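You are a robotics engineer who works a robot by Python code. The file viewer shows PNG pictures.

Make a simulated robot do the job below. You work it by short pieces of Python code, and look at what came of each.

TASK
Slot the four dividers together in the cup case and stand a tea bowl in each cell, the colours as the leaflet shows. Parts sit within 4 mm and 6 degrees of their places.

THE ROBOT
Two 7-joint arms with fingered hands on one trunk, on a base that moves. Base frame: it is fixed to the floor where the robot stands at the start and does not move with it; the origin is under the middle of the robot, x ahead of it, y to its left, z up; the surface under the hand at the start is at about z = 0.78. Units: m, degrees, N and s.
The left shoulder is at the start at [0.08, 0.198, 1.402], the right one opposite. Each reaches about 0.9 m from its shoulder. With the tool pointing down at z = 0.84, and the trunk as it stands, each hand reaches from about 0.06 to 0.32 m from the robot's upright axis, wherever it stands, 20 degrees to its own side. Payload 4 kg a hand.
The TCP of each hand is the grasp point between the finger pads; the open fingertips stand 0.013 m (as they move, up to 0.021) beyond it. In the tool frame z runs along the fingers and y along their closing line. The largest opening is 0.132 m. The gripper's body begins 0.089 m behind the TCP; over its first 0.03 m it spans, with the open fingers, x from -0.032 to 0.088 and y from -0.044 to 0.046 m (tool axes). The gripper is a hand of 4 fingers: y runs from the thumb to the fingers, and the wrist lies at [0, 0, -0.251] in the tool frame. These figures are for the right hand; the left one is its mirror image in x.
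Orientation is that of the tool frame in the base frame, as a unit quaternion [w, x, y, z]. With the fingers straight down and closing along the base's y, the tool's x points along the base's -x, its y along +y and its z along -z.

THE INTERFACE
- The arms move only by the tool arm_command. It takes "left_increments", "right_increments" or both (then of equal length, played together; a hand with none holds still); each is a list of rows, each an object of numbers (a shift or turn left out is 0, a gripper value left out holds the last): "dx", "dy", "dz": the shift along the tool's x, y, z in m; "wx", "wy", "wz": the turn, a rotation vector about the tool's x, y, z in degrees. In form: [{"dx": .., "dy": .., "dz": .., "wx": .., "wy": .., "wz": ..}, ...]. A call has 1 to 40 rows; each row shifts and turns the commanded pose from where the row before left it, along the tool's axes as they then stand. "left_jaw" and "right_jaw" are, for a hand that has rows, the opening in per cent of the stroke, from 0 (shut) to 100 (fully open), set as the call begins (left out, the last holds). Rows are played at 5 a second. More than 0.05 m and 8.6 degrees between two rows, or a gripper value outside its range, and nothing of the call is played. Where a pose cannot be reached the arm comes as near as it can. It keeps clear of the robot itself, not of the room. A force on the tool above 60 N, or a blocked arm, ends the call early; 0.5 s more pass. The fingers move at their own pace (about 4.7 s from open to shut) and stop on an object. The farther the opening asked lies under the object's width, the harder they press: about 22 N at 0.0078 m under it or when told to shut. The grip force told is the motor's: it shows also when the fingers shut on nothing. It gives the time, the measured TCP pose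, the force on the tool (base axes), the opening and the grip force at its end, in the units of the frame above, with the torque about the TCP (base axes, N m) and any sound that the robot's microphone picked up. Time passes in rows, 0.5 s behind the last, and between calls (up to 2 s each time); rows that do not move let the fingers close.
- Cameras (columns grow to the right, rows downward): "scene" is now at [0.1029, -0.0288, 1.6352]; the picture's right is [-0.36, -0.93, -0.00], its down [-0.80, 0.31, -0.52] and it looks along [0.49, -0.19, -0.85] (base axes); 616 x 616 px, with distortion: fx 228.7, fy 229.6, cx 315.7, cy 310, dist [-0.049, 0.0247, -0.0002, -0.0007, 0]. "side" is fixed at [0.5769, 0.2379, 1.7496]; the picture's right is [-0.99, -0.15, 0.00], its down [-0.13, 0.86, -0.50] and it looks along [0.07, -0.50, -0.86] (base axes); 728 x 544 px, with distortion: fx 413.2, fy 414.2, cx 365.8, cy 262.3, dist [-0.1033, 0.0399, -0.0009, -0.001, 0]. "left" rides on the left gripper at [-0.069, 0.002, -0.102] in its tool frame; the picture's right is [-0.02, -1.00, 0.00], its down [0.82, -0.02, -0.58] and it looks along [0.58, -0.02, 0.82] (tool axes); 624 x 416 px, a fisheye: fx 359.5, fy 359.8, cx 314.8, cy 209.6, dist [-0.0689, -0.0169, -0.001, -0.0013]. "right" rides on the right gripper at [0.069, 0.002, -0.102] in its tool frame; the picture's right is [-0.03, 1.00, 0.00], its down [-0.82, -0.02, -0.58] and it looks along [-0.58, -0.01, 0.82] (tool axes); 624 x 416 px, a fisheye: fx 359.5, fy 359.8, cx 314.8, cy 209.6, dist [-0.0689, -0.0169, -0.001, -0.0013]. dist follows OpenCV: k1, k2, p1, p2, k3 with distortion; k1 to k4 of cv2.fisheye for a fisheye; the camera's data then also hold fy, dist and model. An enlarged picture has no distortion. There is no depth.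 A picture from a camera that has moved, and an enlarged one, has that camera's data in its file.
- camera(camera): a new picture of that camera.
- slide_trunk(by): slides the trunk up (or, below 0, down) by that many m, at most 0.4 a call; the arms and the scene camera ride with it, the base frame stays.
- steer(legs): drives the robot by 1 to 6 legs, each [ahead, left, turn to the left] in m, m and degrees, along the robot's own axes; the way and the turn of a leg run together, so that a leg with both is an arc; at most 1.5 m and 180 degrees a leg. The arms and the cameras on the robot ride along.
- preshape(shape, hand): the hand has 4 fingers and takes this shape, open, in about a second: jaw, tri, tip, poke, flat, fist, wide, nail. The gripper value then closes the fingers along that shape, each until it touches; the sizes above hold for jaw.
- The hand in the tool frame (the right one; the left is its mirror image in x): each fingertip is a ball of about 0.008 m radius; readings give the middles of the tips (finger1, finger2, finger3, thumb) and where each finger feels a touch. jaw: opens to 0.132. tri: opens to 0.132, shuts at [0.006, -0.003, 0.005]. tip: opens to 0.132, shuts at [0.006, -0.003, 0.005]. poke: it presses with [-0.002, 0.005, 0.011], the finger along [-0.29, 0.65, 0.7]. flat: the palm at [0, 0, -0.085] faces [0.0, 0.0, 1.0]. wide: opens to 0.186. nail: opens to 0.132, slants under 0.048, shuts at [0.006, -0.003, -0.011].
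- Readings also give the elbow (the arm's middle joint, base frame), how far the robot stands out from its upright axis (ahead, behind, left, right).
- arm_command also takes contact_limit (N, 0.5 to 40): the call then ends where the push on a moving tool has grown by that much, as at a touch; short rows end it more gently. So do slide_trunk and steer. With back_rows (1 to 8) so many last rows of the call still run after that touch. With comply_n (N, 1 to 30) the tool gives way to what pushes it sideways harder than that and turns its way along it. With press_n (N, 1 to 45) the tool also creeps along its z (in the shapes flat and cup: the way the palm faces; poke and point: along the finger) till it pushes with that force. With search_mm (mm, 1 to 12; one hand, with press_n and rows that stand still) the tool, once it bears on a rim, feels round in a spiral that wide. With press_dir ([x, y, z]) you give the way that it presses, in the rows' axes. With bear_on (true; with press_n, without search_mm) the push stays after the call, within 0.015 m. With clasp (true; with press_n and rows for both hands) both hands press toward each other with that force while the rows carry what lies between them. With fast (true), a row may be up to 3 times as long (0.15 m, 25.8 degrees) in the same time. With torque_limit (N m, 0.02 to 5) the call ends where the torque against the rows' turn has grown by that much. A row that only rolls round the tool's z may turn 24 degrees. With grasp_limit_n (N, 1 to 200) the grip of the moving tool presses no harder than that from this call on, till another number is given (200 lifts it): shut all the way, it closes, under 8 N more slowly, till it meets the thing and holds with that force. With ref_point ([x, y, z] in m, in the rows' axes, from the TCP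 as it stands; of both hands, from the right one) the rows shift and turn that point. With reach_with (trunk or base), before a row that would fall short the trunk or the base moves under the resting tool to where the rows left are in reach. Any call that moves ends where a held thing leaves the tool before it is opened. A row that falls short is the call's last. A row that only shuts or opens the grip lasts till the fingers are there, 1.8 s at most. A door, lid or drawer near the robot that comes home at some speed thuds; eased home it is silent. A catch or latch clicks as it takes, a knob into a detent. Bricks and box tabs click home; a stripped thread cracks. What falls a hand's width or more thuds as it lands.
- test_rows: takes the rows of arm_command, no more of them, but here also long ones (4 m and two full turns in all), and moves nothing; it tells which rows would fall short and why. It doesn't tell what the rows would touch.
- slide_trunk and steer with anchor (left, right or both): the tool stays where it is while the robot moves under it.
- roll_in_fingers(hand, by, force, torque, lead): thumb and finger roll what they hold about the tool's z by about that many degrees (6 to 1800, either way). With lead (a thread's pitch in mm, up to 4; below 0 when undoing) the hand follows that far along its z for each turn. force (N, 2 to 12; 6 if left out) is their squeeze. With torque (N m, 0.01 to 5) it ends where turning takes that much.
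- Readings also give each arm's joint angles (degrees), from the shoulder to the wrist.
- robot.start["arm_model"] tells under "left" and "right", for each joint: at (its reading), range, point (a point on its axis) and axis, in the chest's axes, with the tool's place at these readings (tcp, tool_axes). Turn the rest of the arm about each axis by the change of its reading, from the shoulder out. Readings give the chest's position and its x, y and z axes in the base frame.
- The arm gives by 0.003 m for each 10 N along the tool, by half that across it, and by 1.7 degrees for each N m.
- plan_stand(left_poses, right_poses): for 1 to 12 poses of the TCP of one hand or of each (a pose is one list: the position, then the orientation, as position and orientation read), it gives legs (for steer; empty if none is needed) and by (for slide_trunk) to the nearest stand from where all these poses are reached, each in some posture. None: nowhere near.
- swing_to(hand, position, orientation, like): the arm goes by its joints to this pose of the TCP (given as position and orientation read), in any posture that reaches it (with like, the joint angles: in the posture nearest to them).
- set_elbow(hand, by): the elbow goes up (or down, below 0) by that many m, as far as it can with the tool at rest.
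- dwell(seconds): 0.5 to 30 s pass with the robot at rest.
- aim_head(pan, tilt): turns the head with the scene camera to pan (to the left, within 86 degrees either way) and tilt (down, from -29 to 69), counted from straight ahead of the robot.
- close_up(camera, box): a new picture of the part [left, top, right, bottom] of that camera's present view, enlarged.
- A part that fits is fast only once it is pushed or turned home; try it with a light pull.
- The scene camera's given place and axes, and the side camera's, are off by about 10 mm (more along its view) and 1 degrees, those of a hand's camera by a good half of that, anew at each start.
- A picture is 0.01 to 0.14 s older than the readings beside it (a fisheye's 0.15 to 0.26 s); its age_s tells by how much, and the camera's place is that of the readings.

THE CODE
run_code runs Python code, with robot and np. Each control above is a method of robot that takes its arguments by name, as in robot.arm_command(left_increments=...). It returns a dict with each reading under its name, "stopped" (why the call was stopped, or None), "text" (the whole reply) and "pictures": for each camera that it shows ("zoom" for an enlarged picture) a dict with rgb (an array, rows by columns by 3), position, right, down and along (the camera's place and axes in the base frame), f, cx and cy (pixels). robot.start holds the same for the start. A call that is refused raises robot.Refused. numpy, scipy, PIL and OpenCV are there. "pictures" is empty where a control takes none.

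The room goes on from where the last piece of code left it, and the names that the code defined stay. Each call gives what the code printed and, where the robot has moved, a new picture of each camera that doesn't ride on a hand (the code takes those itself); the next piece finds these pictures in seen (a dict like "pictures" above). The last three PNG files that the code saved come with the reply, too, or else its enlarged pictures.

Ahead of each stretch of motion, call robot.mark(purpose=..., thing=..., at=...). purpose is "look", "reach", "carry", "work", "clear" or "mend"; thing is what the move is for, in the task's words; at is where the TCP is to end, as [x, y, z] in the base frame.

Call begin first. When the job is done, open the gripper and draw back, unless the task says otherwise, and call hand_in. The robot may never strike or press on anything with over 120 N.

Request:
begin()

```text
The code runs in /workdir/runs/start0.
clock: 0.0
left_position: [0.3814, -0.0764, 0.9955]
left_orientation: [0.001, 0.0, 1.0, 0.001]
left_ft_force: [-0.1, 0.6, 0.2]
left_wrist_torque: [0.0, 0.0, -0.03]
left_width: 0.1322
left_grip_force: 0.1
left_shape: jaw
left_fingertips: [[-0.0176, 0.0737, 0.005], [0.0176, 0.0739, 0.0042], [0.0184, -0.0735, 0.0055], [-0.0182, -0.0735, 0.0049]]
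left_joint angles: [-42.4, -12.2, 60.4, 66.6, 115.5, 153.1, -112.1]
left_elbow: [0.1651, 0.1205, 1.1525]
right_position: [0.3111, -0.3388, 0.9964]
right_orientation: [-0.001, 0.0, 1.0, 0.0]
right_ft_force: [-0.4, -0.8, -0.1]
right_wrist_torque: [0.01, 0.0, -0.04]
right_width: 0.1318
right_grip_force: 0.1
right_shape: jaw
right_fingertips: [[0.0184, 0.0738, 0.0052], [-0.0183, 0.0748, 0.0051], [-0.0181, -0.0745, 0.005], [0.0174, -0.0743, 0.0047]]
right_joint angles: [31.5, -42.6, 64.6, 96.0, 105.8, 163.9, -15.7]
right_elbow: [0.063, -0.1836, 1.1353]
trunk travel left (down, up): [-0.811, 0.029]
robot x, y, heading: [-0.0003, -0.0007, -0.0]
stands out: [0.476, 0.275, 0.305, 0.422]
chest position: [0.0008, -0.0015, 1.4021]
chest axes: [[1.0, 0.0, -0.0011], [0.0, 1.0, 0.0009], [0.0011, -0.0009, 1.0]]
head pan, tilt: [-21.1, 58.6]
at 0 s; pictures: scene, side
```

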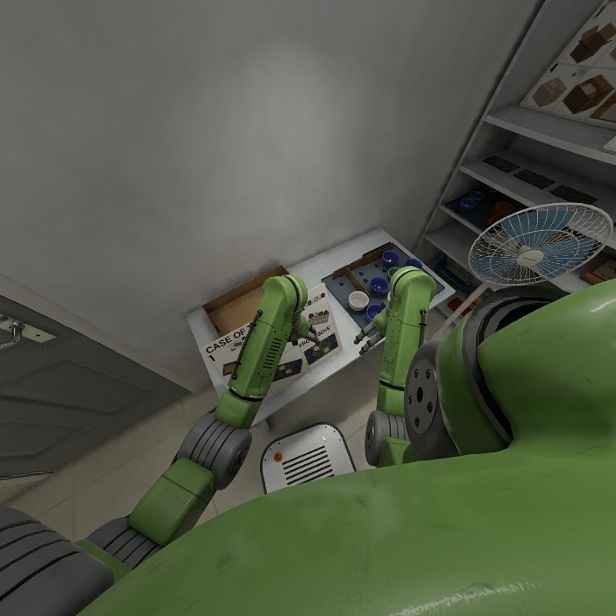

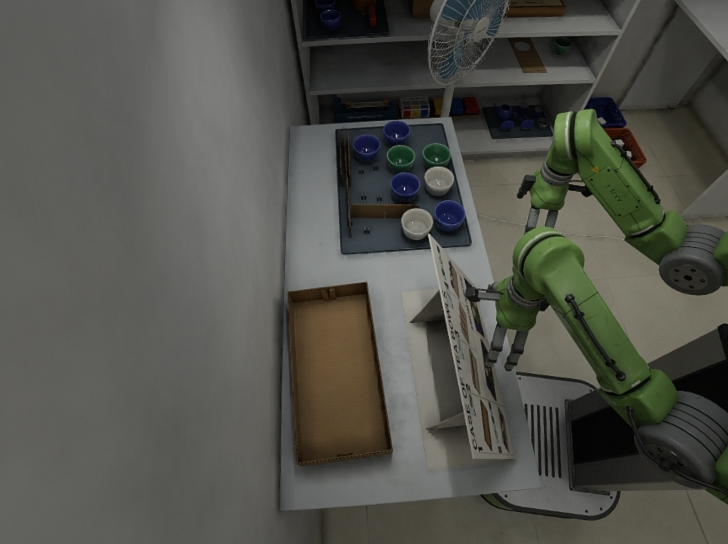

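```python
from PIL import Image
print(robot.start.keys())
print(robot.start['arm_model'])
def sv(p,n,s=1):
    im=Image.fromarray(p['rgb'])
    if s!=1: im=im.resize((int(im.width*s),int(im.height*s)),Image.LANCZOS)
    im.save(n)
def zoom(cam,box,n=None):
    r=robot.close_up(camera=cam,box=box)
    p=r['pictures']['zoom']
    if n: sv(p,n)
    return p
z1=zoom('scene',[190,260,350,420],'a.png')
print({k:(v if k!='rgb' else v.shape) for k,v in z1.items()})
z2=zoom('side',[320,110,480,270],'b.png')
z3=zoom('side',[270,260,490,480],'c.png')
```

```text
dict_keys(['stopped', 'text', 'clock', 'left_position', 'left_orientation', 'left_ft_force', 'left_wrist_torque', 'left_width', 'left_grip_force', 'left_shape', 'left_fingertips', 'left_joint angles', 'left_elbow', 'right_position', 'right_orientation', 'right_ft_force', 'right_wrist_torque', 'right_width', 'right_grip_force', 'right_shape', 'right_fingertips', 'right_joint angles', 'right_elbow', 'trunk travel left (down, up)', 'robot x, y, heading', 'stands out', 'chest position', 'chest axes', 'head pan, tilt', 'pictures', 'arm_model'])
{'left': {'at': [-42.39, -12.17, 60.38, 66.55, 115.52, 153.11, -112.1], 'range': [[-107.0, 107.0], [-66.0, 124.0], [-26.0, 95.0], [2.0, 147.0], [-164.0, 164.0], [-164.0, 164.0], [-172.0, 172.0]], 'point': [[0.0783, 0.1988, 0.1001], [0.0784, 0.1987, 0.0001], [0.0525, 0.2224, -0.1642], [0.1628, 0.1218, -0.249], [0.2394, 0.0518, -0.2407], [0.3784, -0.0751, -0.1535], [0.3786, -0.0752, -0.2235]], 'axis': [[-0.0011, 0.0009, 1.0], [-0.6742, -0.7386, -0.0001], [-0.6742, -0.7386, -0.0001], [-0.6742, -0.7386, -0.0001], [-0.6702, 0.6118, -0.4201], [-0.3262, 0.8028, 0.4991], [-0.0017, 0.0007, 1.0]], 'slides': [False, False, False, False, False, False, False], 'tcp': [0.3789, -0.0753, -0.4049], 'tool_axes':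 [[-1.0, 0.0004, -0.0017], [0.0004, 1.0, -0.0007], [0.0017, -0.0007, -1.0]]}, 'right': {'at': [31.48, -42.58, 64.57, 96.04, 105.82, 163.87, -15.65], 'range': [[-107.0, 107.0], [-66.0, 124.0], [-26.0, 95.0], [2.0, 147.0], [-164.0, 164.0], [-164.0, 164.0], [-172.0, 172.0]], 'point': [[0.0783, -0.1963, 0.1004], [0.0784, -0.1963, 0.0004], [-0.0184, -0.1371, -0.1234], [0.0639, -0.1875, -0.2655], [0.1519, -0.2414, -0.2513], [0.3079, -0.3369, -0.1535], [0.308, -0.3369, -0.2235]], 'axis': [[0.0011, -0.0009, -1.0], [-0.5221, -0.8529, 0.0001], [-0.5221, -0.8529, 0.0001], [-0.5221, -0.8529, 0.0001], [0.7522, -0.4604, 0.4714], [0.8344, -0.2341, -0.499], [0.0011, -0.0009, -1.0]], 'slides': [False, False, False, False, False, False, False], 'tcp': [0.3082, -0.3371, -0.4048], 'tool_axes': [[-1.0, 0.0, -0.0011], [0.0, 1.0, -0.0009], [0.0011, -0.0009, -1.0]]}}
{'position': array([ 0.1029, -0.0288,  1.6352]), 'right': array([-3.602e-01, -9.329e-01, -4.000e-04]), 'down': array([-0.7965,  0.3078, -0.5204]), 'along': array([ 0.4855, -0.1871, -0.854 ]), 'f': 865.5, 'cx': 484.6, 'cy': 192.0, 'age_s': 0.04, 'rgb': (616, 616, 3)}
at 0 s; pictures: a.png, b.png, c.png
```

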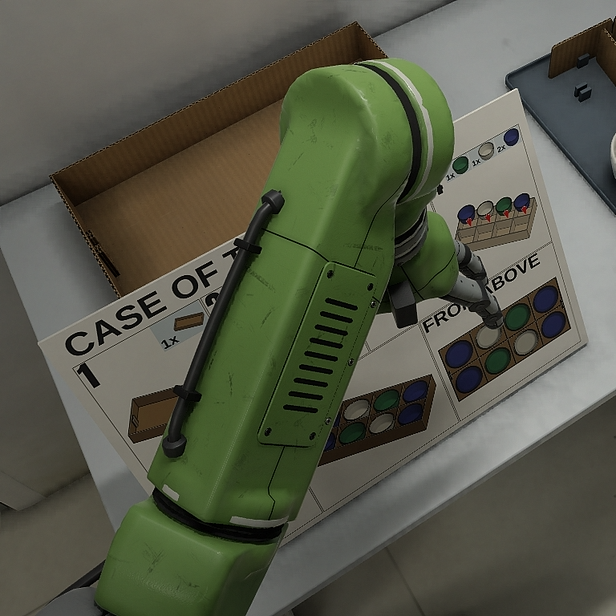

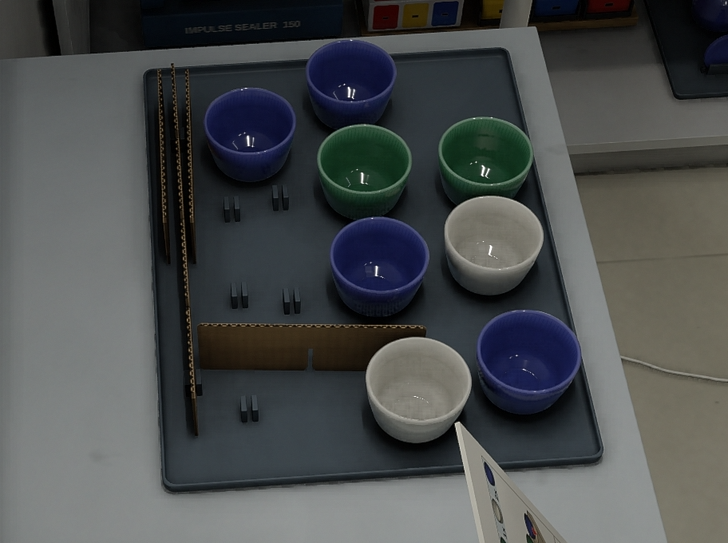

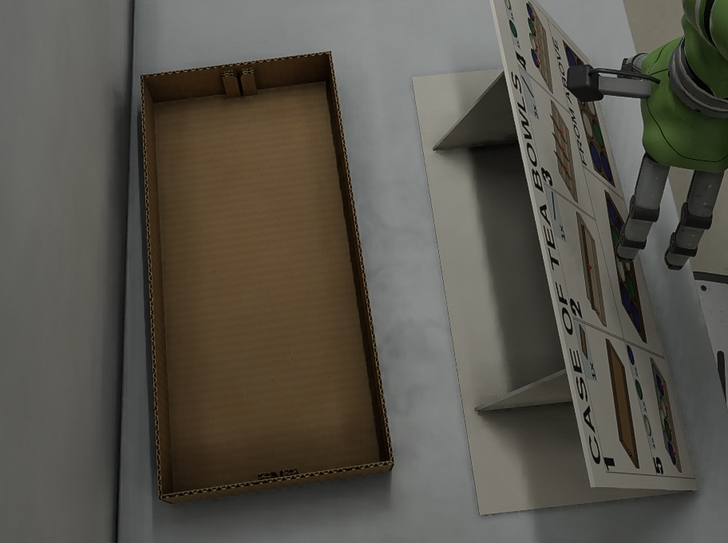

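```python
def cam(c,n=None,s=1):
    r=robot.camera(camera=c)
    p=r['pictures'][c]
    if n: sv(p,n,s)
    return p
pl=cam('left','a.png',2)
pr=cam('right','b.png',2)
print({k:(v if k!='rgb' else v.shape) for k,v in pl.items()})
z4=zoom('scene',[310,225,430,345],'c.png')
print({k:{kk:(v if kk!='rgb' else v.shape) for kk,v in p.items()} for k,p in robot.start['pictures'].items()})
```

```text
{'position': array([ 0.4491, -0.0749,  1.0966]), 'right': array([ 0.0248, -0.9997, -0.0019]), 'down': array([-0.816 , -0.0213,  0.5776]), 'along': array([-0.5774, -0.0128, -0.8163]), 'f': 359.5, 'cx': 314.8, 'cy': 209.6, 'fy': 359.8, 'dist': array([-0.0689, -0.0169, -0.001 , -0.0013]), 'model': 'fisheye', 'age_s': 0.238, 'rgb': (416, 624, 3)}
{'scene': {'position': array([ 0.1029, -0.0288,  1.6352]), 'right': array([-3.602e-01, -9.329e-01, -4.000e-04]), 'down': array([-0.7965,  0.3078, -0.5204]), 'along': array([ 0.4855, -0.1871, -0.854 ]), 'f': 228.7, 'cx': 315.7, 'cy': 310.0, 'fy': 229.6, 'dist': array([-0.049 ,  0.0247, -0.0002, -0.0007,  0.    ]), 'model': 'radial', 'age_s': 0.04, 'rgb': (616, 616, 3)}, 'right': {'position': array([ 0.2405, -0.3368,  1.0971]), 'right': array([0.0261, 0.9997, 0.0016]), 'down': array([ 0.8164, -0.0222,  0.577 ]), 'along': array([ 0.5769, -0.0137, -0.8167]), 'f': 359.5, 'cx': 314.8, 'cy': 209.6, 'fy': 359.8, 'dist': array([-0.0689, -0.0169, -0.001 , -0.0013]), 'model': 'fisheye', 'age_s': 0.219, 'rgb': (416, 624, 3)}, 'left': {'position': array([ 0.4491, -0.0749,  1.0966]), 'right': array([ 0.0248, -0.9997, -0.0019]), 'down': array([-0.816 , -0.0213,  0.5776]), 'along': array([-0.5774, -0.0128, -0.8163]), 'f': 359.5, 'cx': 314.8, 'cy': 209.6, 'fy': 359.8, 'dist': array([-0.0689, -0.0169, -0.001 , -0.0013]), 'model': 'fisheye', 'age_s': 0.238, 'rgb':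 (416, 624, 3)}, 'side': {'position': array([0.5769, 0.2379, 1.7496]), 'right': array([-0.9889, -0.1486,  0.    ]), 'down': array([-0.1285,  0.8551, -0.5024]), 'along': array([ 0.0746, -0.4968, -0.8647]), 'f': 413.2, 'cx': 365.8, 'cy': 262.3, 'fy': 414.2, 'dist': array([-0.1033,  0.0399, -0.0009, -0.001 ,  0.    ]), 'model': 'radial', 'age_s': 0.105, 'rgb': (544, 728, 3)}}
at 0 s; pictures: a.png, b.png, c.png
```

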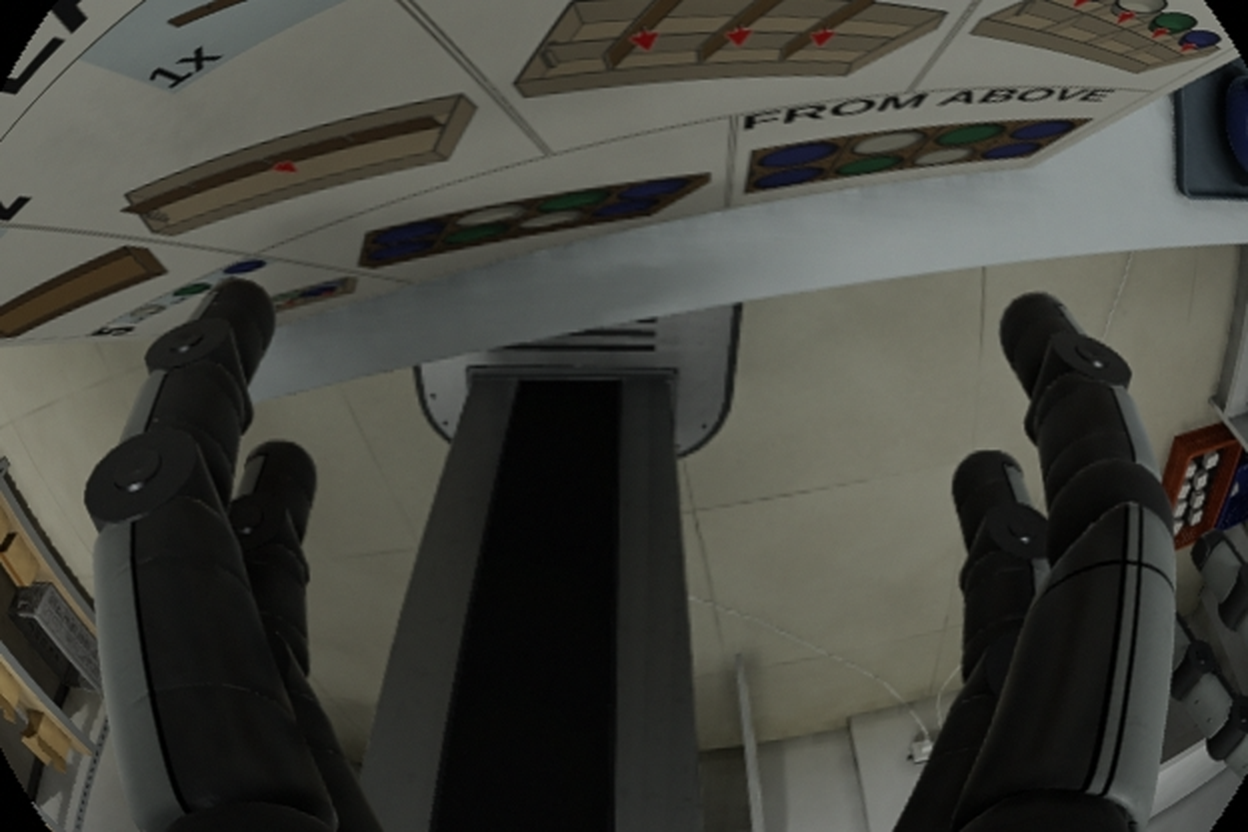

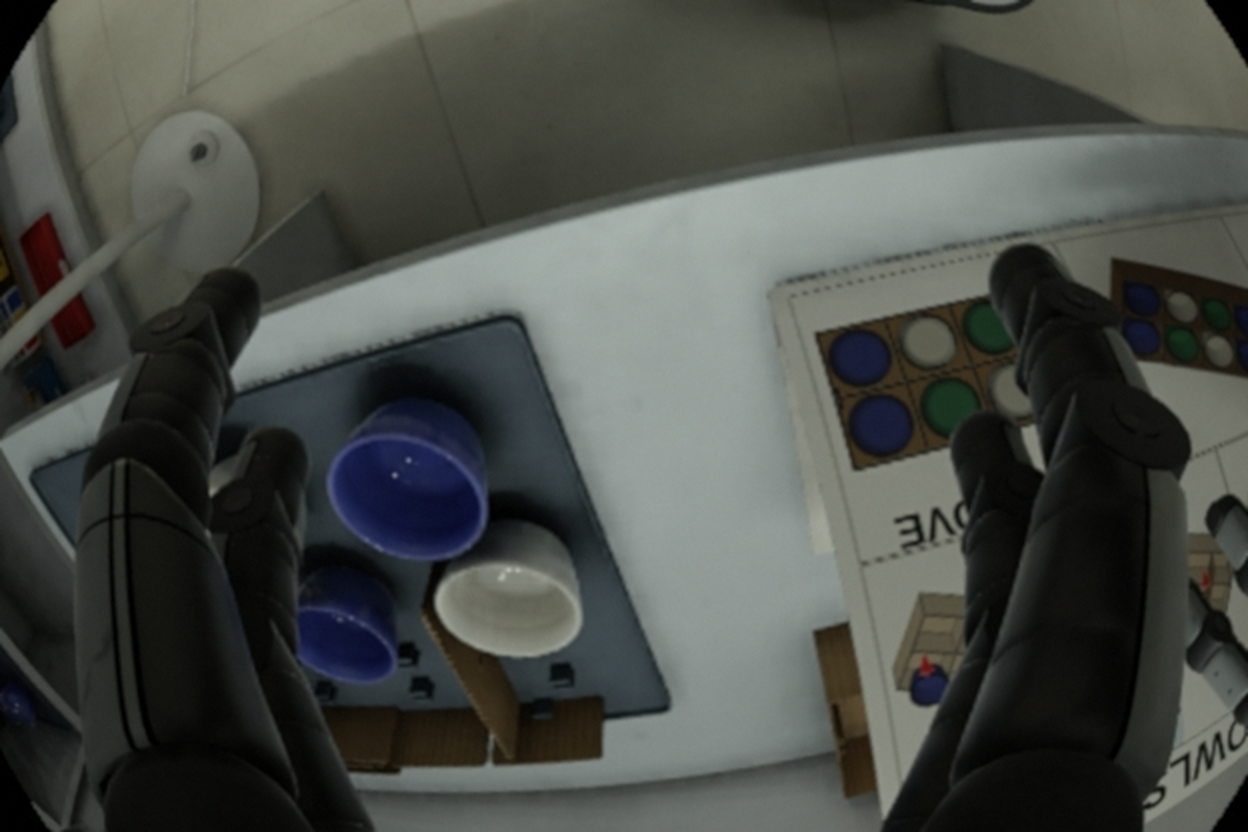

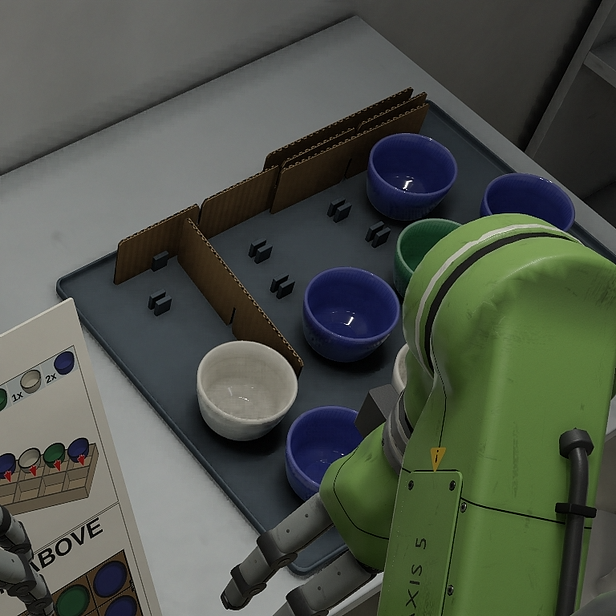

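```python
z5=zoom('side',[325,120,385,185],'a.png')
z6=zoom('side',[335,180,425,250],'b.png')
z7=zoom('scene',[355,235,405,285],'c.png')
for z in (z5,z6,z7): print({k:(v if k!='rgb' else v.shape) for k,v in z.items()})
```

```text
{'position': array([0.5769, 0.2379, 1.7496]), 'right': array([-0.9889, -0.1486,  0.    ]), 'down': array([-0.1285,  0.8551, -0.5024]), 'along': array([ 0.0746, -0.4968, -0.8647]), 'f': 3384.5, 'cx': 453.1, 'cy': 1176.1, 'age_s': 0.105, 'rgb': (543, 728, 3)}
{'position': array([0.5769, 0.2379, 1.7496]), 'right': array([-0.9889, -0.1486,  0.    ]), 'down': array([-0.1285,  0.8551, -0.5024]), 'along': array([ 0.0746, -0.4968, -0.8647]), 'f': 3191.2, 'cx': 253.3, 'cy': 637.8, 'age_s': 0.105, 'rgb': (543, 728, 3)}
{'position': array([ 0.1029, -0.0288,  1.6352]), 'right': array([-3.602e-01, -9.329e-01, -4.000e-04]), 'down': array([-0.7965,  0.3078, -0.5204]), 'along': array([ 0.4855, -0.1871, -0.854 ]), 'f': 2760.6, 'cx': -475.7, 'cy': 914.8, 'age_s': 0.04, 'rgb': (616, 616, 3)}
at 0 s; pictures: a.png, b.png, c.png
```

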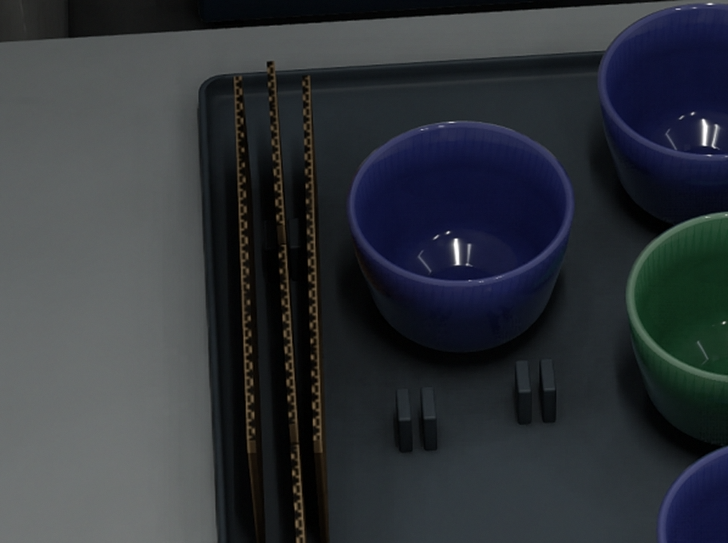

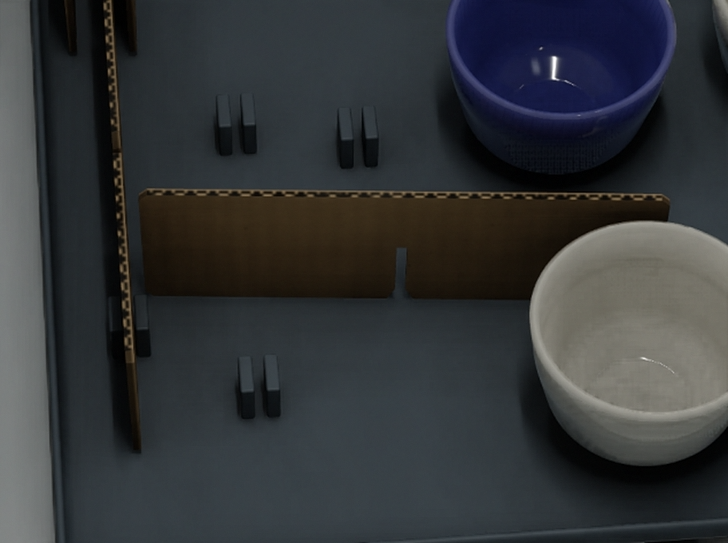

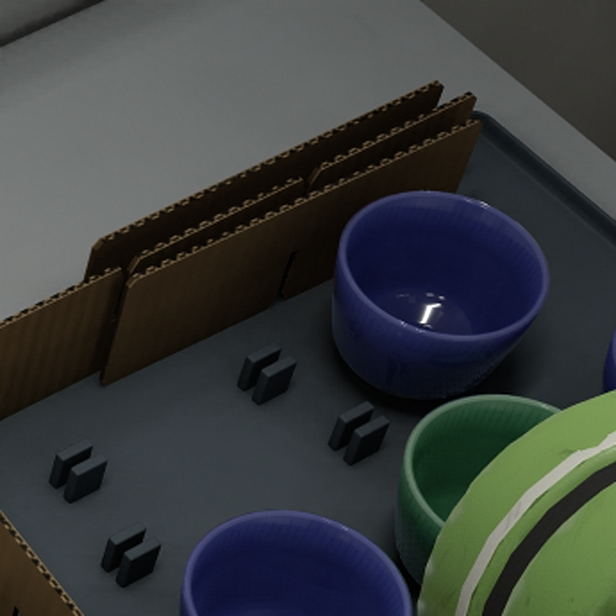

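```python
import cv2
from scipy.spatial.transform import Rotation as Rot
from scipy.optimize import least_squares
np.set_printoptions(precision=4,suppress=True,linewidth=160)
def Rc(p):
    R=np.array([p['right'],p['down'],p['along']]).T
    u,s,vt=np.linalg.svd(R); return u@vt
def Kc(p): return np.array([[p['f'],0,p['cx']],[0,p.get('fy',p['f']),p['cy']],[0,0,1.]])
def undist(p,uv):
    uv=np.array(uv,float).reshape(-1,1,2); m=p.get('model')
    if m=='fisheye': n=cv2.fisheye.undistortPoints(uv,Kc(p),np.array(p['dist']))
    elif m=='radial': n=cv2.undistortPointsIter(uv,Kc(p),np.array(p['dist']),None,None,(3,100,1e-9))
    else: n=cv2.undistortPoints(uv,Kc(p),None)
    n=n.reshape(-1,2); return np.c_[n,np.ones(len(n))]
def ray(p,uv):
    d=undist(p,uv)@Rc(p).T
    return d/np.linalg.norm(d,axis=1,keepdims=True)
def projc(p,Xc):
    m=p.get('model'); x=Xc[:,0]/Xc[:,2]; y=Xc[:,1]/Xc[:,2]
    if m=='fisheye':
        k=p['dist']; rr=np.hypot(Xc[:,0],Xc[:,1])+1e-12; th=np.arctan2(rr,Xc[:,2])
        td=th*(1+k[0]*th**2+k[1]*th**4+k[2]*th**6+k[3]*th**8); x=Xc[:,0]/rr*td; y=Xc[:,1]/rr*td
    elif m=='radial':
        k=p['dist']; r2=x*x+y*y; f=1+k[0]*r2+k[1]*r2**2+k[4]*r2**3
        x,y=x*f+2*k[2]*x*y+k[3]*(r2+2*x*x), y*f+k[2]*(r2+2*y*y)+2*k[3]*x*y
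    return np.c_[p['f']*x+p['cx'],p.get('fy',p['f'])*y+p['cy']]
def proj(p,X):
    X=np.array(X,float).reshape(-1,3)
    return projc(p,(X-p['position'])@Rc(p))
def onz(p,uv,z):
    d=ray(p,uv); t=(z-p['position'][2])/d[:,2]
    return p['position']+d*t[:,None]
def tri(obs):
    A=np.zeros((3,3));b=np.zeros(3)
    for p,uv in obs:
        d=ray(p,uv)[0];M=np.eye(3)-np.outer(d,d);A+=M;b+=M@p['position']
    X=np.linalg.solve(A,b)
    e=[np.linalg.norm(np.cross(X-p['position'],ray(p,uv)[0])) for p,uv in obs]
    return X,np.array(e)
print('box far-left top',tri([(z1,(51,176)),(z3,(160,498))]))
print('box far-right top',tri([(z1,(356,21)),(z3,(141,75))]))
print('leaflet top right',tri([(z1,(517,89)),(z2,(458,423))]))
print('leaflet top left',tri([(z1,(38,343)),(z3,(591,487))]))
print('long div near top',tri([(z4,(119,241)),(z6,(130,358))]))
print('long div near bottom',tri([(z4,(114,284)),(z6,(137,449))]))
print('long div far top',tri([(z7,(472,93)),(z5,(271,62))]))
print('short A far top',tri([(z7,(438,82)),(z5,(238,76))]))
print('short A near top',tri([(z7,(97,241)),(z5,(252,440))]))
print('short B far top',tri([(z7,(476,121)),(z5,(306,75))]))
print('short B near top',tri([(z7,(135,280)),(z5,(318,440))]))
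print('short C far top',tri([(z4,(189,219)),(z6,(146,191))]))
print('table corner',tri([(z4,(356,16)),(robot.start['pictures']['side'],(290,126))]))
print('tray corner',tri([(z4,(57,287)),(z2,(165,488))]))
```

```text
box far-left top (array([0.7123, 0.2099, 0.8843]), array([0.0067, 0.0067]))
box far-right top (array([ 0.8181, -0.1488,  0.8732]), array([0.0105, 0.0105]))
leaflet top right (array([ 0.5172, -0.2245,  1.0673]), array([0.0108, 0.0108]))
leaflet top left (array([0.4207, 0.1715, 1.0769]), array([0.0062, 0.0062]))
long div near top (array([ 0.7042, -0.3534,  0.8704]), array([0.0132, 0.0132]))
long div near bottom (array([ 0.703 , -0.3528,  0.8145]), array([0.0146, 0.0146]))
long div far top (array([ 0.7862, -0.719 ,  0.8567]), array([0.0185, 0.0185]))
short A far top (array([ 0.7968, -0.7093,  0.857 ]), array([0.0187, 0.0187]))
short A near top (array([ 0.7586, -0.5303,  0.8646]), array([0.0167, 0.0167]))
short B far top (array([ 0.7716, -0.7123,  0.8574]), array([0.0193, 0.0193]))
short B near top (array([ 0.7368, -0.536 ,  0.8621]), array([0.0166, 0.0166]))
short C far top (array([ 0.7109, -0.4255,  0.8649]), array([0.0148, 0.0148]))
table corner (array([ 0.9796, -0.7709,  0.79  ]), array([0.0206, 0.0206]))
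tray corner (array([ 0.7201, -0.3032,  0.8112]), array([0.0136, 0.0136]))
at 0 s; pictures: none, as the robot has not moved
```

```python
zr1=zoom('right',[140,240,350,400],'a.png')
zr2=zoom('right',[370,100,600,300],'b.png')
zr3=zoom('right',[140,140,350,340],'c.png')
for z in (zr1,zr2,zr3): print({k:(v if k!='rgb' else v.shape) for k,v in z.items()})
```

```text
{'position': array([ 0.2405, -0.3368,  1.0971]), 'right': array([0.0261, 0.9997, 0.0016]), 'down': array([ 0.8164, -0.0222,  0.577 ]), 'along': array([ 0.5769, -0.0137, -0.8167]), 'f': 837.9, 'cx': 530.2, 'cy': -12.3, 'age_s': 0.219, 'rgb': (624, 624, 3)}
{'position': array([ 0.2405, -0.3368,  1.0971]), 'right': array([0.0261, 0.9997, 0.0016]), 'down': array([ 0.8164, -0.0222,  0.577 ]), 'along': array([ 0.5769, -0.0137, -0.8167]), 'f': 590.6, 'cx': -91.8, 'cy': 338.7, 'age_s': 0.219, 'rgb': (624, 624, 3)}
{'position': array([ 0.2405, -0.3368,  1.0971]), 'right': array([0.0261, 0.9997, 0.0016]), 'down': array([ 0.8164, -0.0222,  0.577 ]), 'along': array([ 0.5769, -0.0137, -0.8167]), 'f': 914.7, 'cx': 528.6, 'cy': 214.8, 'age_s': 0.219, 'rgb': (624, 624, 3)}
at 0 s; pictures: a.png, b.png, c.png
```

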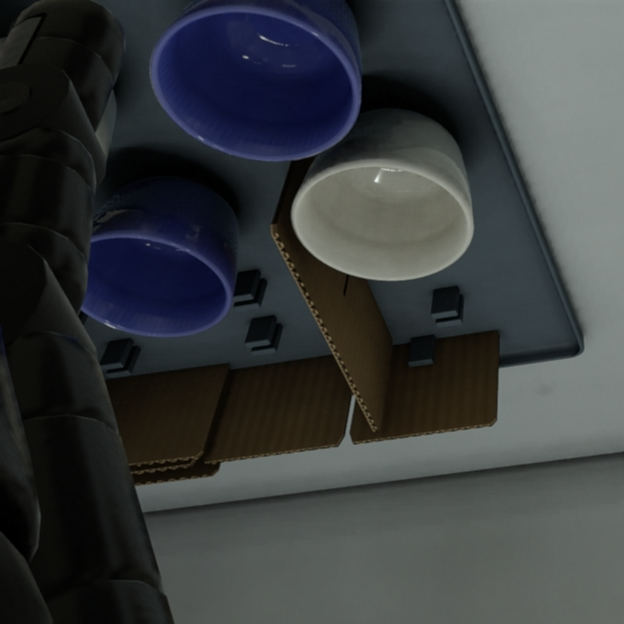

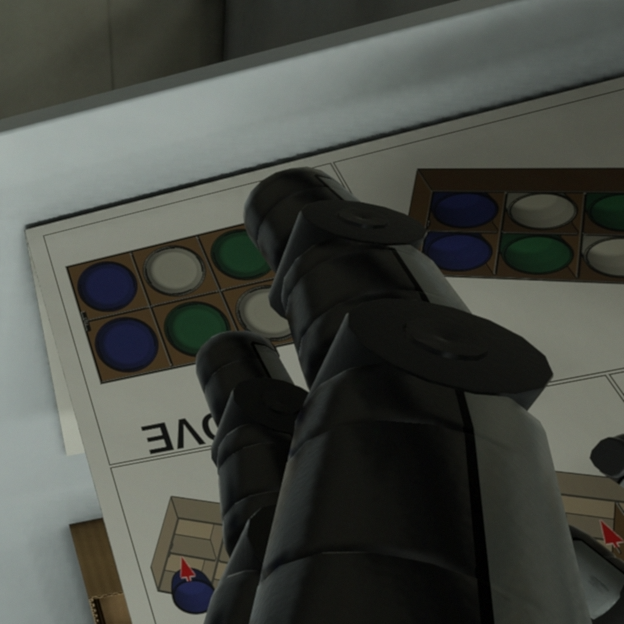

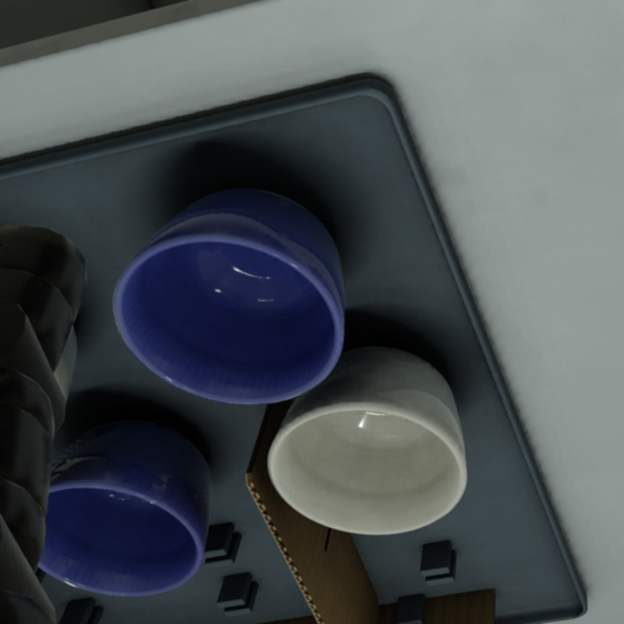

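```python
zs1=zoom('side',[440,260,570,390],'a.png')
zs2=zoom('side',[500,140,610,250],'b.png')
zc1=zoom('scene',[285,280,385,380],'c.png')
```

```text
at 0 s; pictures: a.png, b.png, c.png
```

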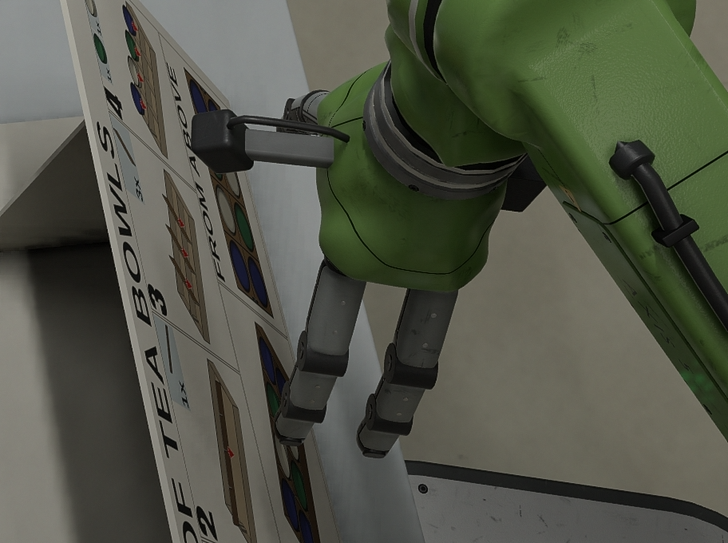

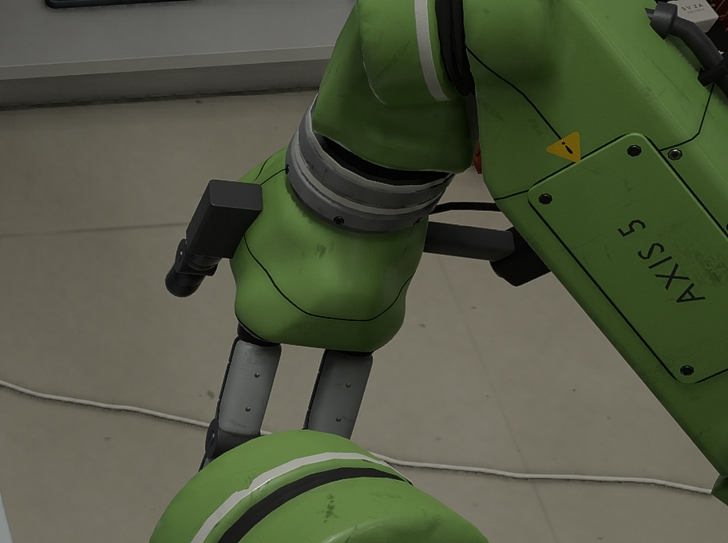

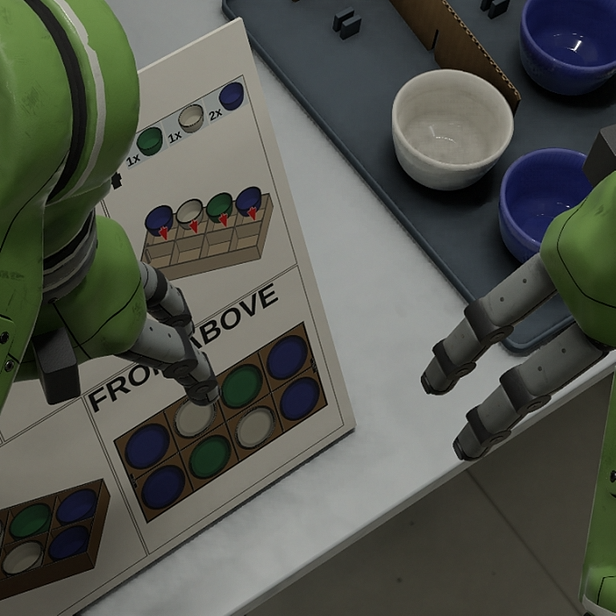

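```python
S0=robot.start
def q2R(q): return Rot.from_quat([q[1],q[2],q[3],q[0]]).as_matrix()
def R2q(R):
    q=Rot.from_matrix(R).as_quat(); return [float(q[3]),float(q[0]),float(q[1]),float(q[2])]
def tips_w(r,h): return np.array(r[h+'_position'])+np.array(r[h+'_fingertips'])@q2R(r[h+'_orientation']).T
print(tips_w(S0,'left'));print(tips_w(S0,'right'))
for z,n in ((zc1,'zc1'),(zs1,'zs1'),(zs2,'zs2'),(pr,'pr'),(pl,'pl')):
    print(n,proj(z,tips_w(S0,'left')).round(1).tolist(),proj(z,tips_w(S0,'right')).round(1).tolist())
zl1=zoom('left',[330,0,624,150],'a.png')
zl2=zoom('left',[20,100,200,300],'b.png')
zl3=zoom('left',[440,100,620,300],'c.png')
```

```text
[[ 0.399  -0.0027  0.9907]
 [ 0.3638 -0.0025  0.9914]
 [ 0.363  -0.1499  0.9898]
 [ 0.3996 -0.1499  0.9905]]
[[ 0.2927 -0.265   0.9912]
 [ 0.3294 -0.264   0.9913]
 [ 0.3292 -0.4133  0.9914]
 [ 0.2937 -0.4131  0.9917]]
zc1 [[-76.5, 402.8], [-57.5, 466.3], [227.6, 367.2], [201.0, 305.3]] [[498.6, 411.2], [462.7, 348.1], [718.5, 254.4], [756.2, 311.2]]
zs1 [[249.5, 443.7], [328.1, 455.1], [325.0, 164.6], [251.4, 154.1]] [[457.7, -14.4], [387.4, -21.7], [380.0, -241.2], [443.0, -234.1]]
zs2 [[-18.0, 1110.7], [74.1, 1124.1], [70.5, 783.6], [-15.8, 771.4]] [[226.0, 573.8], [143.6, 565.3], [134.9, 308.0], [208.8, 316.4]]
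pr [[660.7, 271.6], [673.5, 243.9], [609.3, 262.3], [587.7, 301.5]] [[510.7, 155.7], [491.4, 232.9], [141.4, 240.2], [116.8, 168.2]]
pl [[117.3, 150.6], [136.6, 227.1], [486.6, 233.6], [512.1, 158.1]] [[580.7, 310.8], [604.0, 273.1], [668.9, 256.4], [654.9, 284.4]]
at 0 s; pictures: a.png, b.png, c.png
```

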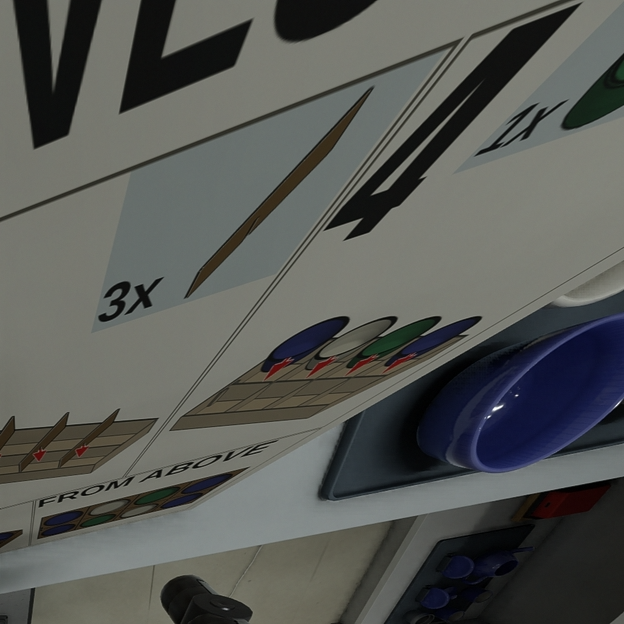

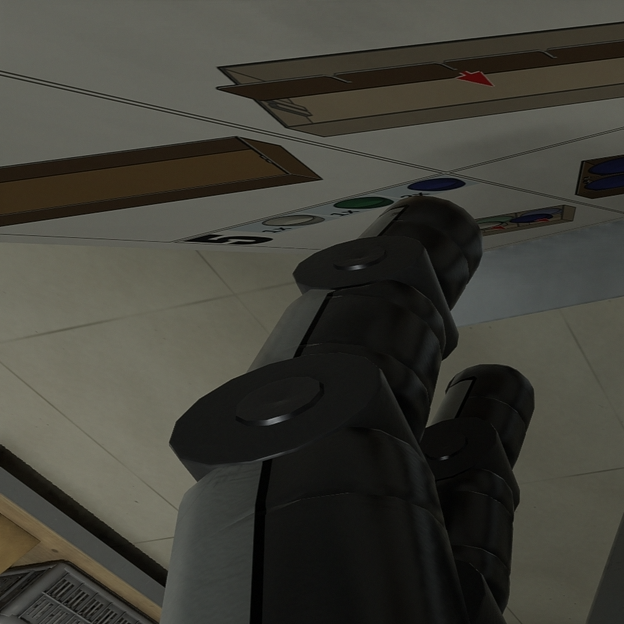

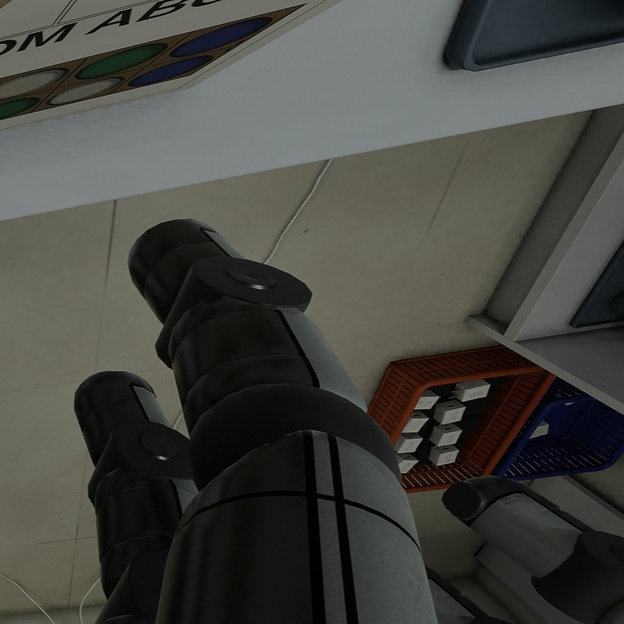

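```python
for z,c in ((z1,'scene'),(z2,'side'),(z3,'side'),(z4,'scene'),(z5,'side'),(z6,'side'),(z7,'scene'),(zr1,'right'),(zr2,'right'),(zr3,'right'),(zs1,'side'),(zs2,'side'),(zc1,'scene'),(pl,'left'),(pr,'right'),(zl1,'left'),(zl2,'left'),(zl3,'left')): z['cam']=c
for c,p in S0['pictures'].items(): p['cam']=c
def zoom(cam,box,n=None):
    p=robot.close_up(camera=cam,box=[int(round(b)) for b in box])['pictures']['zoom']; p['cam']=cam
    if n: sv(p,n)
    return p
def cam(c,n=None,s=1):
    p=robot.camera(camera=c)['pictures'][c]; p['cam']=c
    if n: sv(p,n,s)
    return p
CAL={c:np.zeros(6) for c in ('scene','side','left','right')}
def cor(p,cal=None):
    v=(cal or CAL)[p['cam']]; R=Rc(p); R2=R@Rot.from_rotvec(v[3:]).as_matrix()
    q=dict(p); q['position']=p['position']+R@v[:3]; q['right'],q['down'],q['along']=R2.T
    return q
sd=S0['pictures']['side']; sc=S0['pictures']['scene']
PTS={
'boxFL':[(z1,(51,176)),(z3,(160,498))],
'boxFR':[(z1,(356,21)),(z3,(141,75))],
'leafTR':[(zc1,(240,18)),(z2,(458,423))],
'leafTL':[(z1,(38,343)),(z3,(591,487))],
'leafBR':[(zc1,(354,429)),(zr2,(26,227))],
'fig1':[(zc1,(303,321)),(zr2,(102,383)),(zl3,(310,4)),(zl1,(251,467))],
'fig2':[(zc1,(328,404)),(zr2,(67,267))],
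'fig3':[(zc1,(114,440)),(zl1,(42,514)),(zs1,(229,285))],
'fig4':[(zc1,(146,523)),(zl1,(38,538)),(zs1,(273,319))],
'Lnt':[(z4,(121,240)),(z6,(129,349)),(zr1,(492,425))],
'Lnb':[(z4,(114,284)),(z6,(139,449)),(zr1,(499,332))],
'Lft':[(z7,(471,93)),(z5,(271,63))],
'Aft':[(z7,(437,82)),(z5,(238,77))],
'Ant':[(z7,(99,240)),(z5,(252,440)),(zr1,(213,475))],
'Bft':[(z7,(476,121)),(z5,(306,76))],
'Bnt':[(z7,(136,279)),(z5,(318,440)),(zr1,(196,458))],
'Cft':[(z4,(189,219)),(z6,(147,191)),(zr1,(375,429))],
'Cnt':[(z4,(300,361)),(z6,(663,197)),(zr1,(274,235)),(zc1,(517,98))],
'Cslot':[(z4,(234,308)),(z6,(401,248)),(zr1,(345,295)),(zc1,(437,30))],
'W1':[(z2,(418.5,376.5)),(z4,(247,379.5)),(zr3,(368,469)),(zc1,(452.5,116))],
'Bl1':[(z2,(528.5,349.5)),(zr3,(229,321))],
'Bl2':[(z2,(379.5,253)),(z4,(351,304))],
'Bl3':[(z5,(461,204)),(z7,(441,266))],
'tabFR':[(z4,(356,16)),(sd,(290,126))],
'trayNL':[(z2,(599,456)),(zr3,(384,90)),(zl1,(329,496)),(zc1,(515,349))],
}
TL=tips_w(S0,'left');TR=tips_w(S0,'right')
KN=[(zc1,(432,383),TR[1],2),(zc1,(466,449),TR[0],2),(zc1,(205,393),TL[2],2),(zs1,(291,428),TL[0],2),(zs1,(375,441),TL[1],2),(zs2,(181,281),TR[2],2),
(pr,(514,141.5),TR[0],1),(pr,(493,223),TR[1],1),(pr,(136,231),TR[2],1),(pr,(111,152),TR[3],1),
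(pl,(119,157.5),TL[0],1),(pl,(140,238),TL[1],1),(pl,(493.5,242.5),TL[2],1),(pl,(518.5,164),TL[3],1)]
cams=['scene','side','left','right']; names=list(PTS)
def unpack(x): return {c:x[6*i:6*i+6] for i,c in enumerate(cams)},x[24:].reshape(-1,3)
def res(x,verbose=False):
    cal,P=unpack(x); r=[]
    for c in cams:
        s=(0.01,np.radians(1)) if c in('scene','side') else (0.005,np.radians(.6))
        r+=list(cal[c][:3]/s[0])+list(cal[c][3:]/s[1])
    for n,X in zip(names,P):
        es=[]
        for p,uv in PTS[n]:
            e=proj(cor(p,cal),X)[0]-uv; r+=list(e/1.5); es.append(e.round(1).tolist())
        if verbose: print(n,X,es)
    for p,uv,X,s in KN:
        e=proj(cor(p,cal),X)[0]-uv; r+=list(e/s/1.5)
        if verbose: print(p['cam'],e)
    return np.array(r)
x0=np.r_[np.zeros(24),np.concatenate([tri(PTS[n])[0] for n in names])]
sol=least_squares(res,x0,loss='soft_l1',x_scale=0.01)
res(sol.x,True); CAL,P=unpack(sol.x); PW=dict(zip(names,P))
for c in cams: print(c,CAL[c][:3],np.degrees(CAL[c][3:]))
```

```text
boxFL [0.7369 0.2131 0.8458] [[0.1, -0.1], [0.0, 0.1]]
boxFR [ 0.8456 -0.1554  0.8485] [[0.3, -0.3], [0.1, 0.3]]
leafTR [ 0.5366 -0.2354  1.0471] [[-0.3, 0.4], [-0.1, -0.5]]
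leafTL [0.4332 0.1705 1.0453] [[0.2, -0.2], [0.1, 0.2]]
leafBR [ 0.3899 -0.2718  0.7851] [[-0.1, -0.9], [0.1, -0.7]]
fig1 [ 0.4331 -0.2453  0.8732] [[-0.6, 1.7], [0.2, -0.4], [0.3, -0.2], [0.7, -0.0]]
fig2 [ 0.3996 -0.2543  0.8164] [[0.0, 0.0], [-0.0, 0.0]]
fig3 [ 0.4018 -0.115   0.8681] [[0.0, -0.5], [2.0, -1.3], [1.7, 1.8]]
fig4 [ 0.3663 -0.1218  0.8123] [[-0.1, 0.5], [-0.9, 1.2], [-1.1, -0.9]]
Lnt [ 0.7314 -0.369   0.8474] [[0.5, 0.4], [-0.1, 0.4], [-0.3, 0.5]]
Lnb [ 0.7299 -0.3665  0.7893] [[0.3, -0.1], [0.0, 0.3], [-0.1, 0.2]]
Lft [ 0.8136 -0.7288  0.8468] [[-0.7, 1.1], [-0.1, -1.4]]
Aft [ 0.8243 -0.719   0.847 ] [[-0.2, 0.2], [-0.0, -0.2]]
Ant [ 0.7865 -0.5439  0.8473] [[0.7, 0.1], [-0.2, 0.6], [0.1, 0.6]]
Bft [ 0.7993 -0.7235  0.8462] [[0.3, -0.4], [0.1, 0.5]]
Bnt [ 0.7638 -0.5486  0.8464] [[-0.5, -1.0], [0.5, -0.7], [0.6, -2.1]]
Cft [ 0.737  -0.4377  0.8455] [[-0.5, -0.1], [0.1, 0.0], [-0.3, -0.0]]
Cnt [ 0.5577 -0.46    0.8478] [[0.1, 0.6], [0.1, -0.7], [1.0, -1.0], [-0.0, -3.5]]
Cslot [ 0.6474 -0.4465  0.818 ] [[0.0, 0.2], [-0.1, -0.0], [0.0, 0.1], [0.1, 0.0]]
W1 [ 0.5574 -0.4114  0.8426] [[-0.8, 2.2], [-0.1, 1.5], [-1.0, 2.3], [0.2, 2.0]]
Bl1 [ 0.4717 -0.4522  0.8424] [[0.1, 1.0], [-0.3, 0.2]]
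Bl2 [ 0.6009 -0.5328  0.8447] [[0.1, 0.8], [0.5, -0.6]]
Bl3 [ 0.7323 -0.6691  0.844 ] [[0.0, 0.2], [0.1, -0.2]]
tabFR [ 1.0088 -0.7766  0.782 ] [[0.1, -0.2], [0.1, 0.9]]
trayNL [ 0.4037 -0.3933  0.7921] [[-0.4, -0.3], [-0.2, 0.1], [-0.6, 1.0], [-0.4, -0.5]]
scene [ 4.1759 -1.0426]
scene [ 4.2349 -2.031 ]
scene [-6.5843  1.6512]
side [ 0.0422 -1.3412]
side [-4.2157 -2.6545]
side [ 1.47   -0.9517]
right [-0.5609  0.5276]
right [ 1.2866 -0.5594]
right [-0.2537 -1.8604]
right [0.4391 2.046 ]
left [0.0246 2.6317]
left [-0.3337 -0.9402]
left [-0.8877 -2.4813]
left [-0.0579  0.5624]
scene [ 0.0096 -0.0036  0.0053] [ 0.7419  0.1827 -1.6149]
side [-0.0076  0.0022  0.0068] [-0.5498 -0.6762  0.0567]
left [-0.0018 -0.0024  0.0015] [ 0.4113 -0.1402  0.5118]
right [0.0001 0.0048 0.0038] [ 0.0167  0.1969 -0.1371]
at 0 s; pictures: none, as the robot has not moved
```

```python
a=zoom('scene',[170,330,400,520],'a.png'); za=a
b=zoom('side',[440,340,720,540],'b.png'); zb=b
c=zoom('right',[20,0,600,140],'c.png'); zc=c
print('table corners',onz(cor(sd),[(290,126),(452,117),(280,510),(535,487)],0.782))
print('feet',onz(cor(pr),[(470,22),(162,95),(98,98)],0.0))
print('fan hub',tri([(cor(sd),(482,27)),(cor(sc),(527,257))]))
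```

```text
table corners [[ 1.0102 -0.7808  0.782 ]
 [ 0.4756 -0.9032  0.782 ]
 [ 0.763   0.3039  0.782 ]
 [ 0.2422  0.1841  0.782 ]]
feet [[ 0.2968  0.1636  0.    ]
 [ 0.5354 -0.8557  0.    ]
 [ 0.5007 -1.135   0.    ]]
fan hub (array([ 0.4242, -1.0564,  1.0144]), array([0.0034, 0.0034]))
at 0 s; pictures: a.png, b.png, c.png
```

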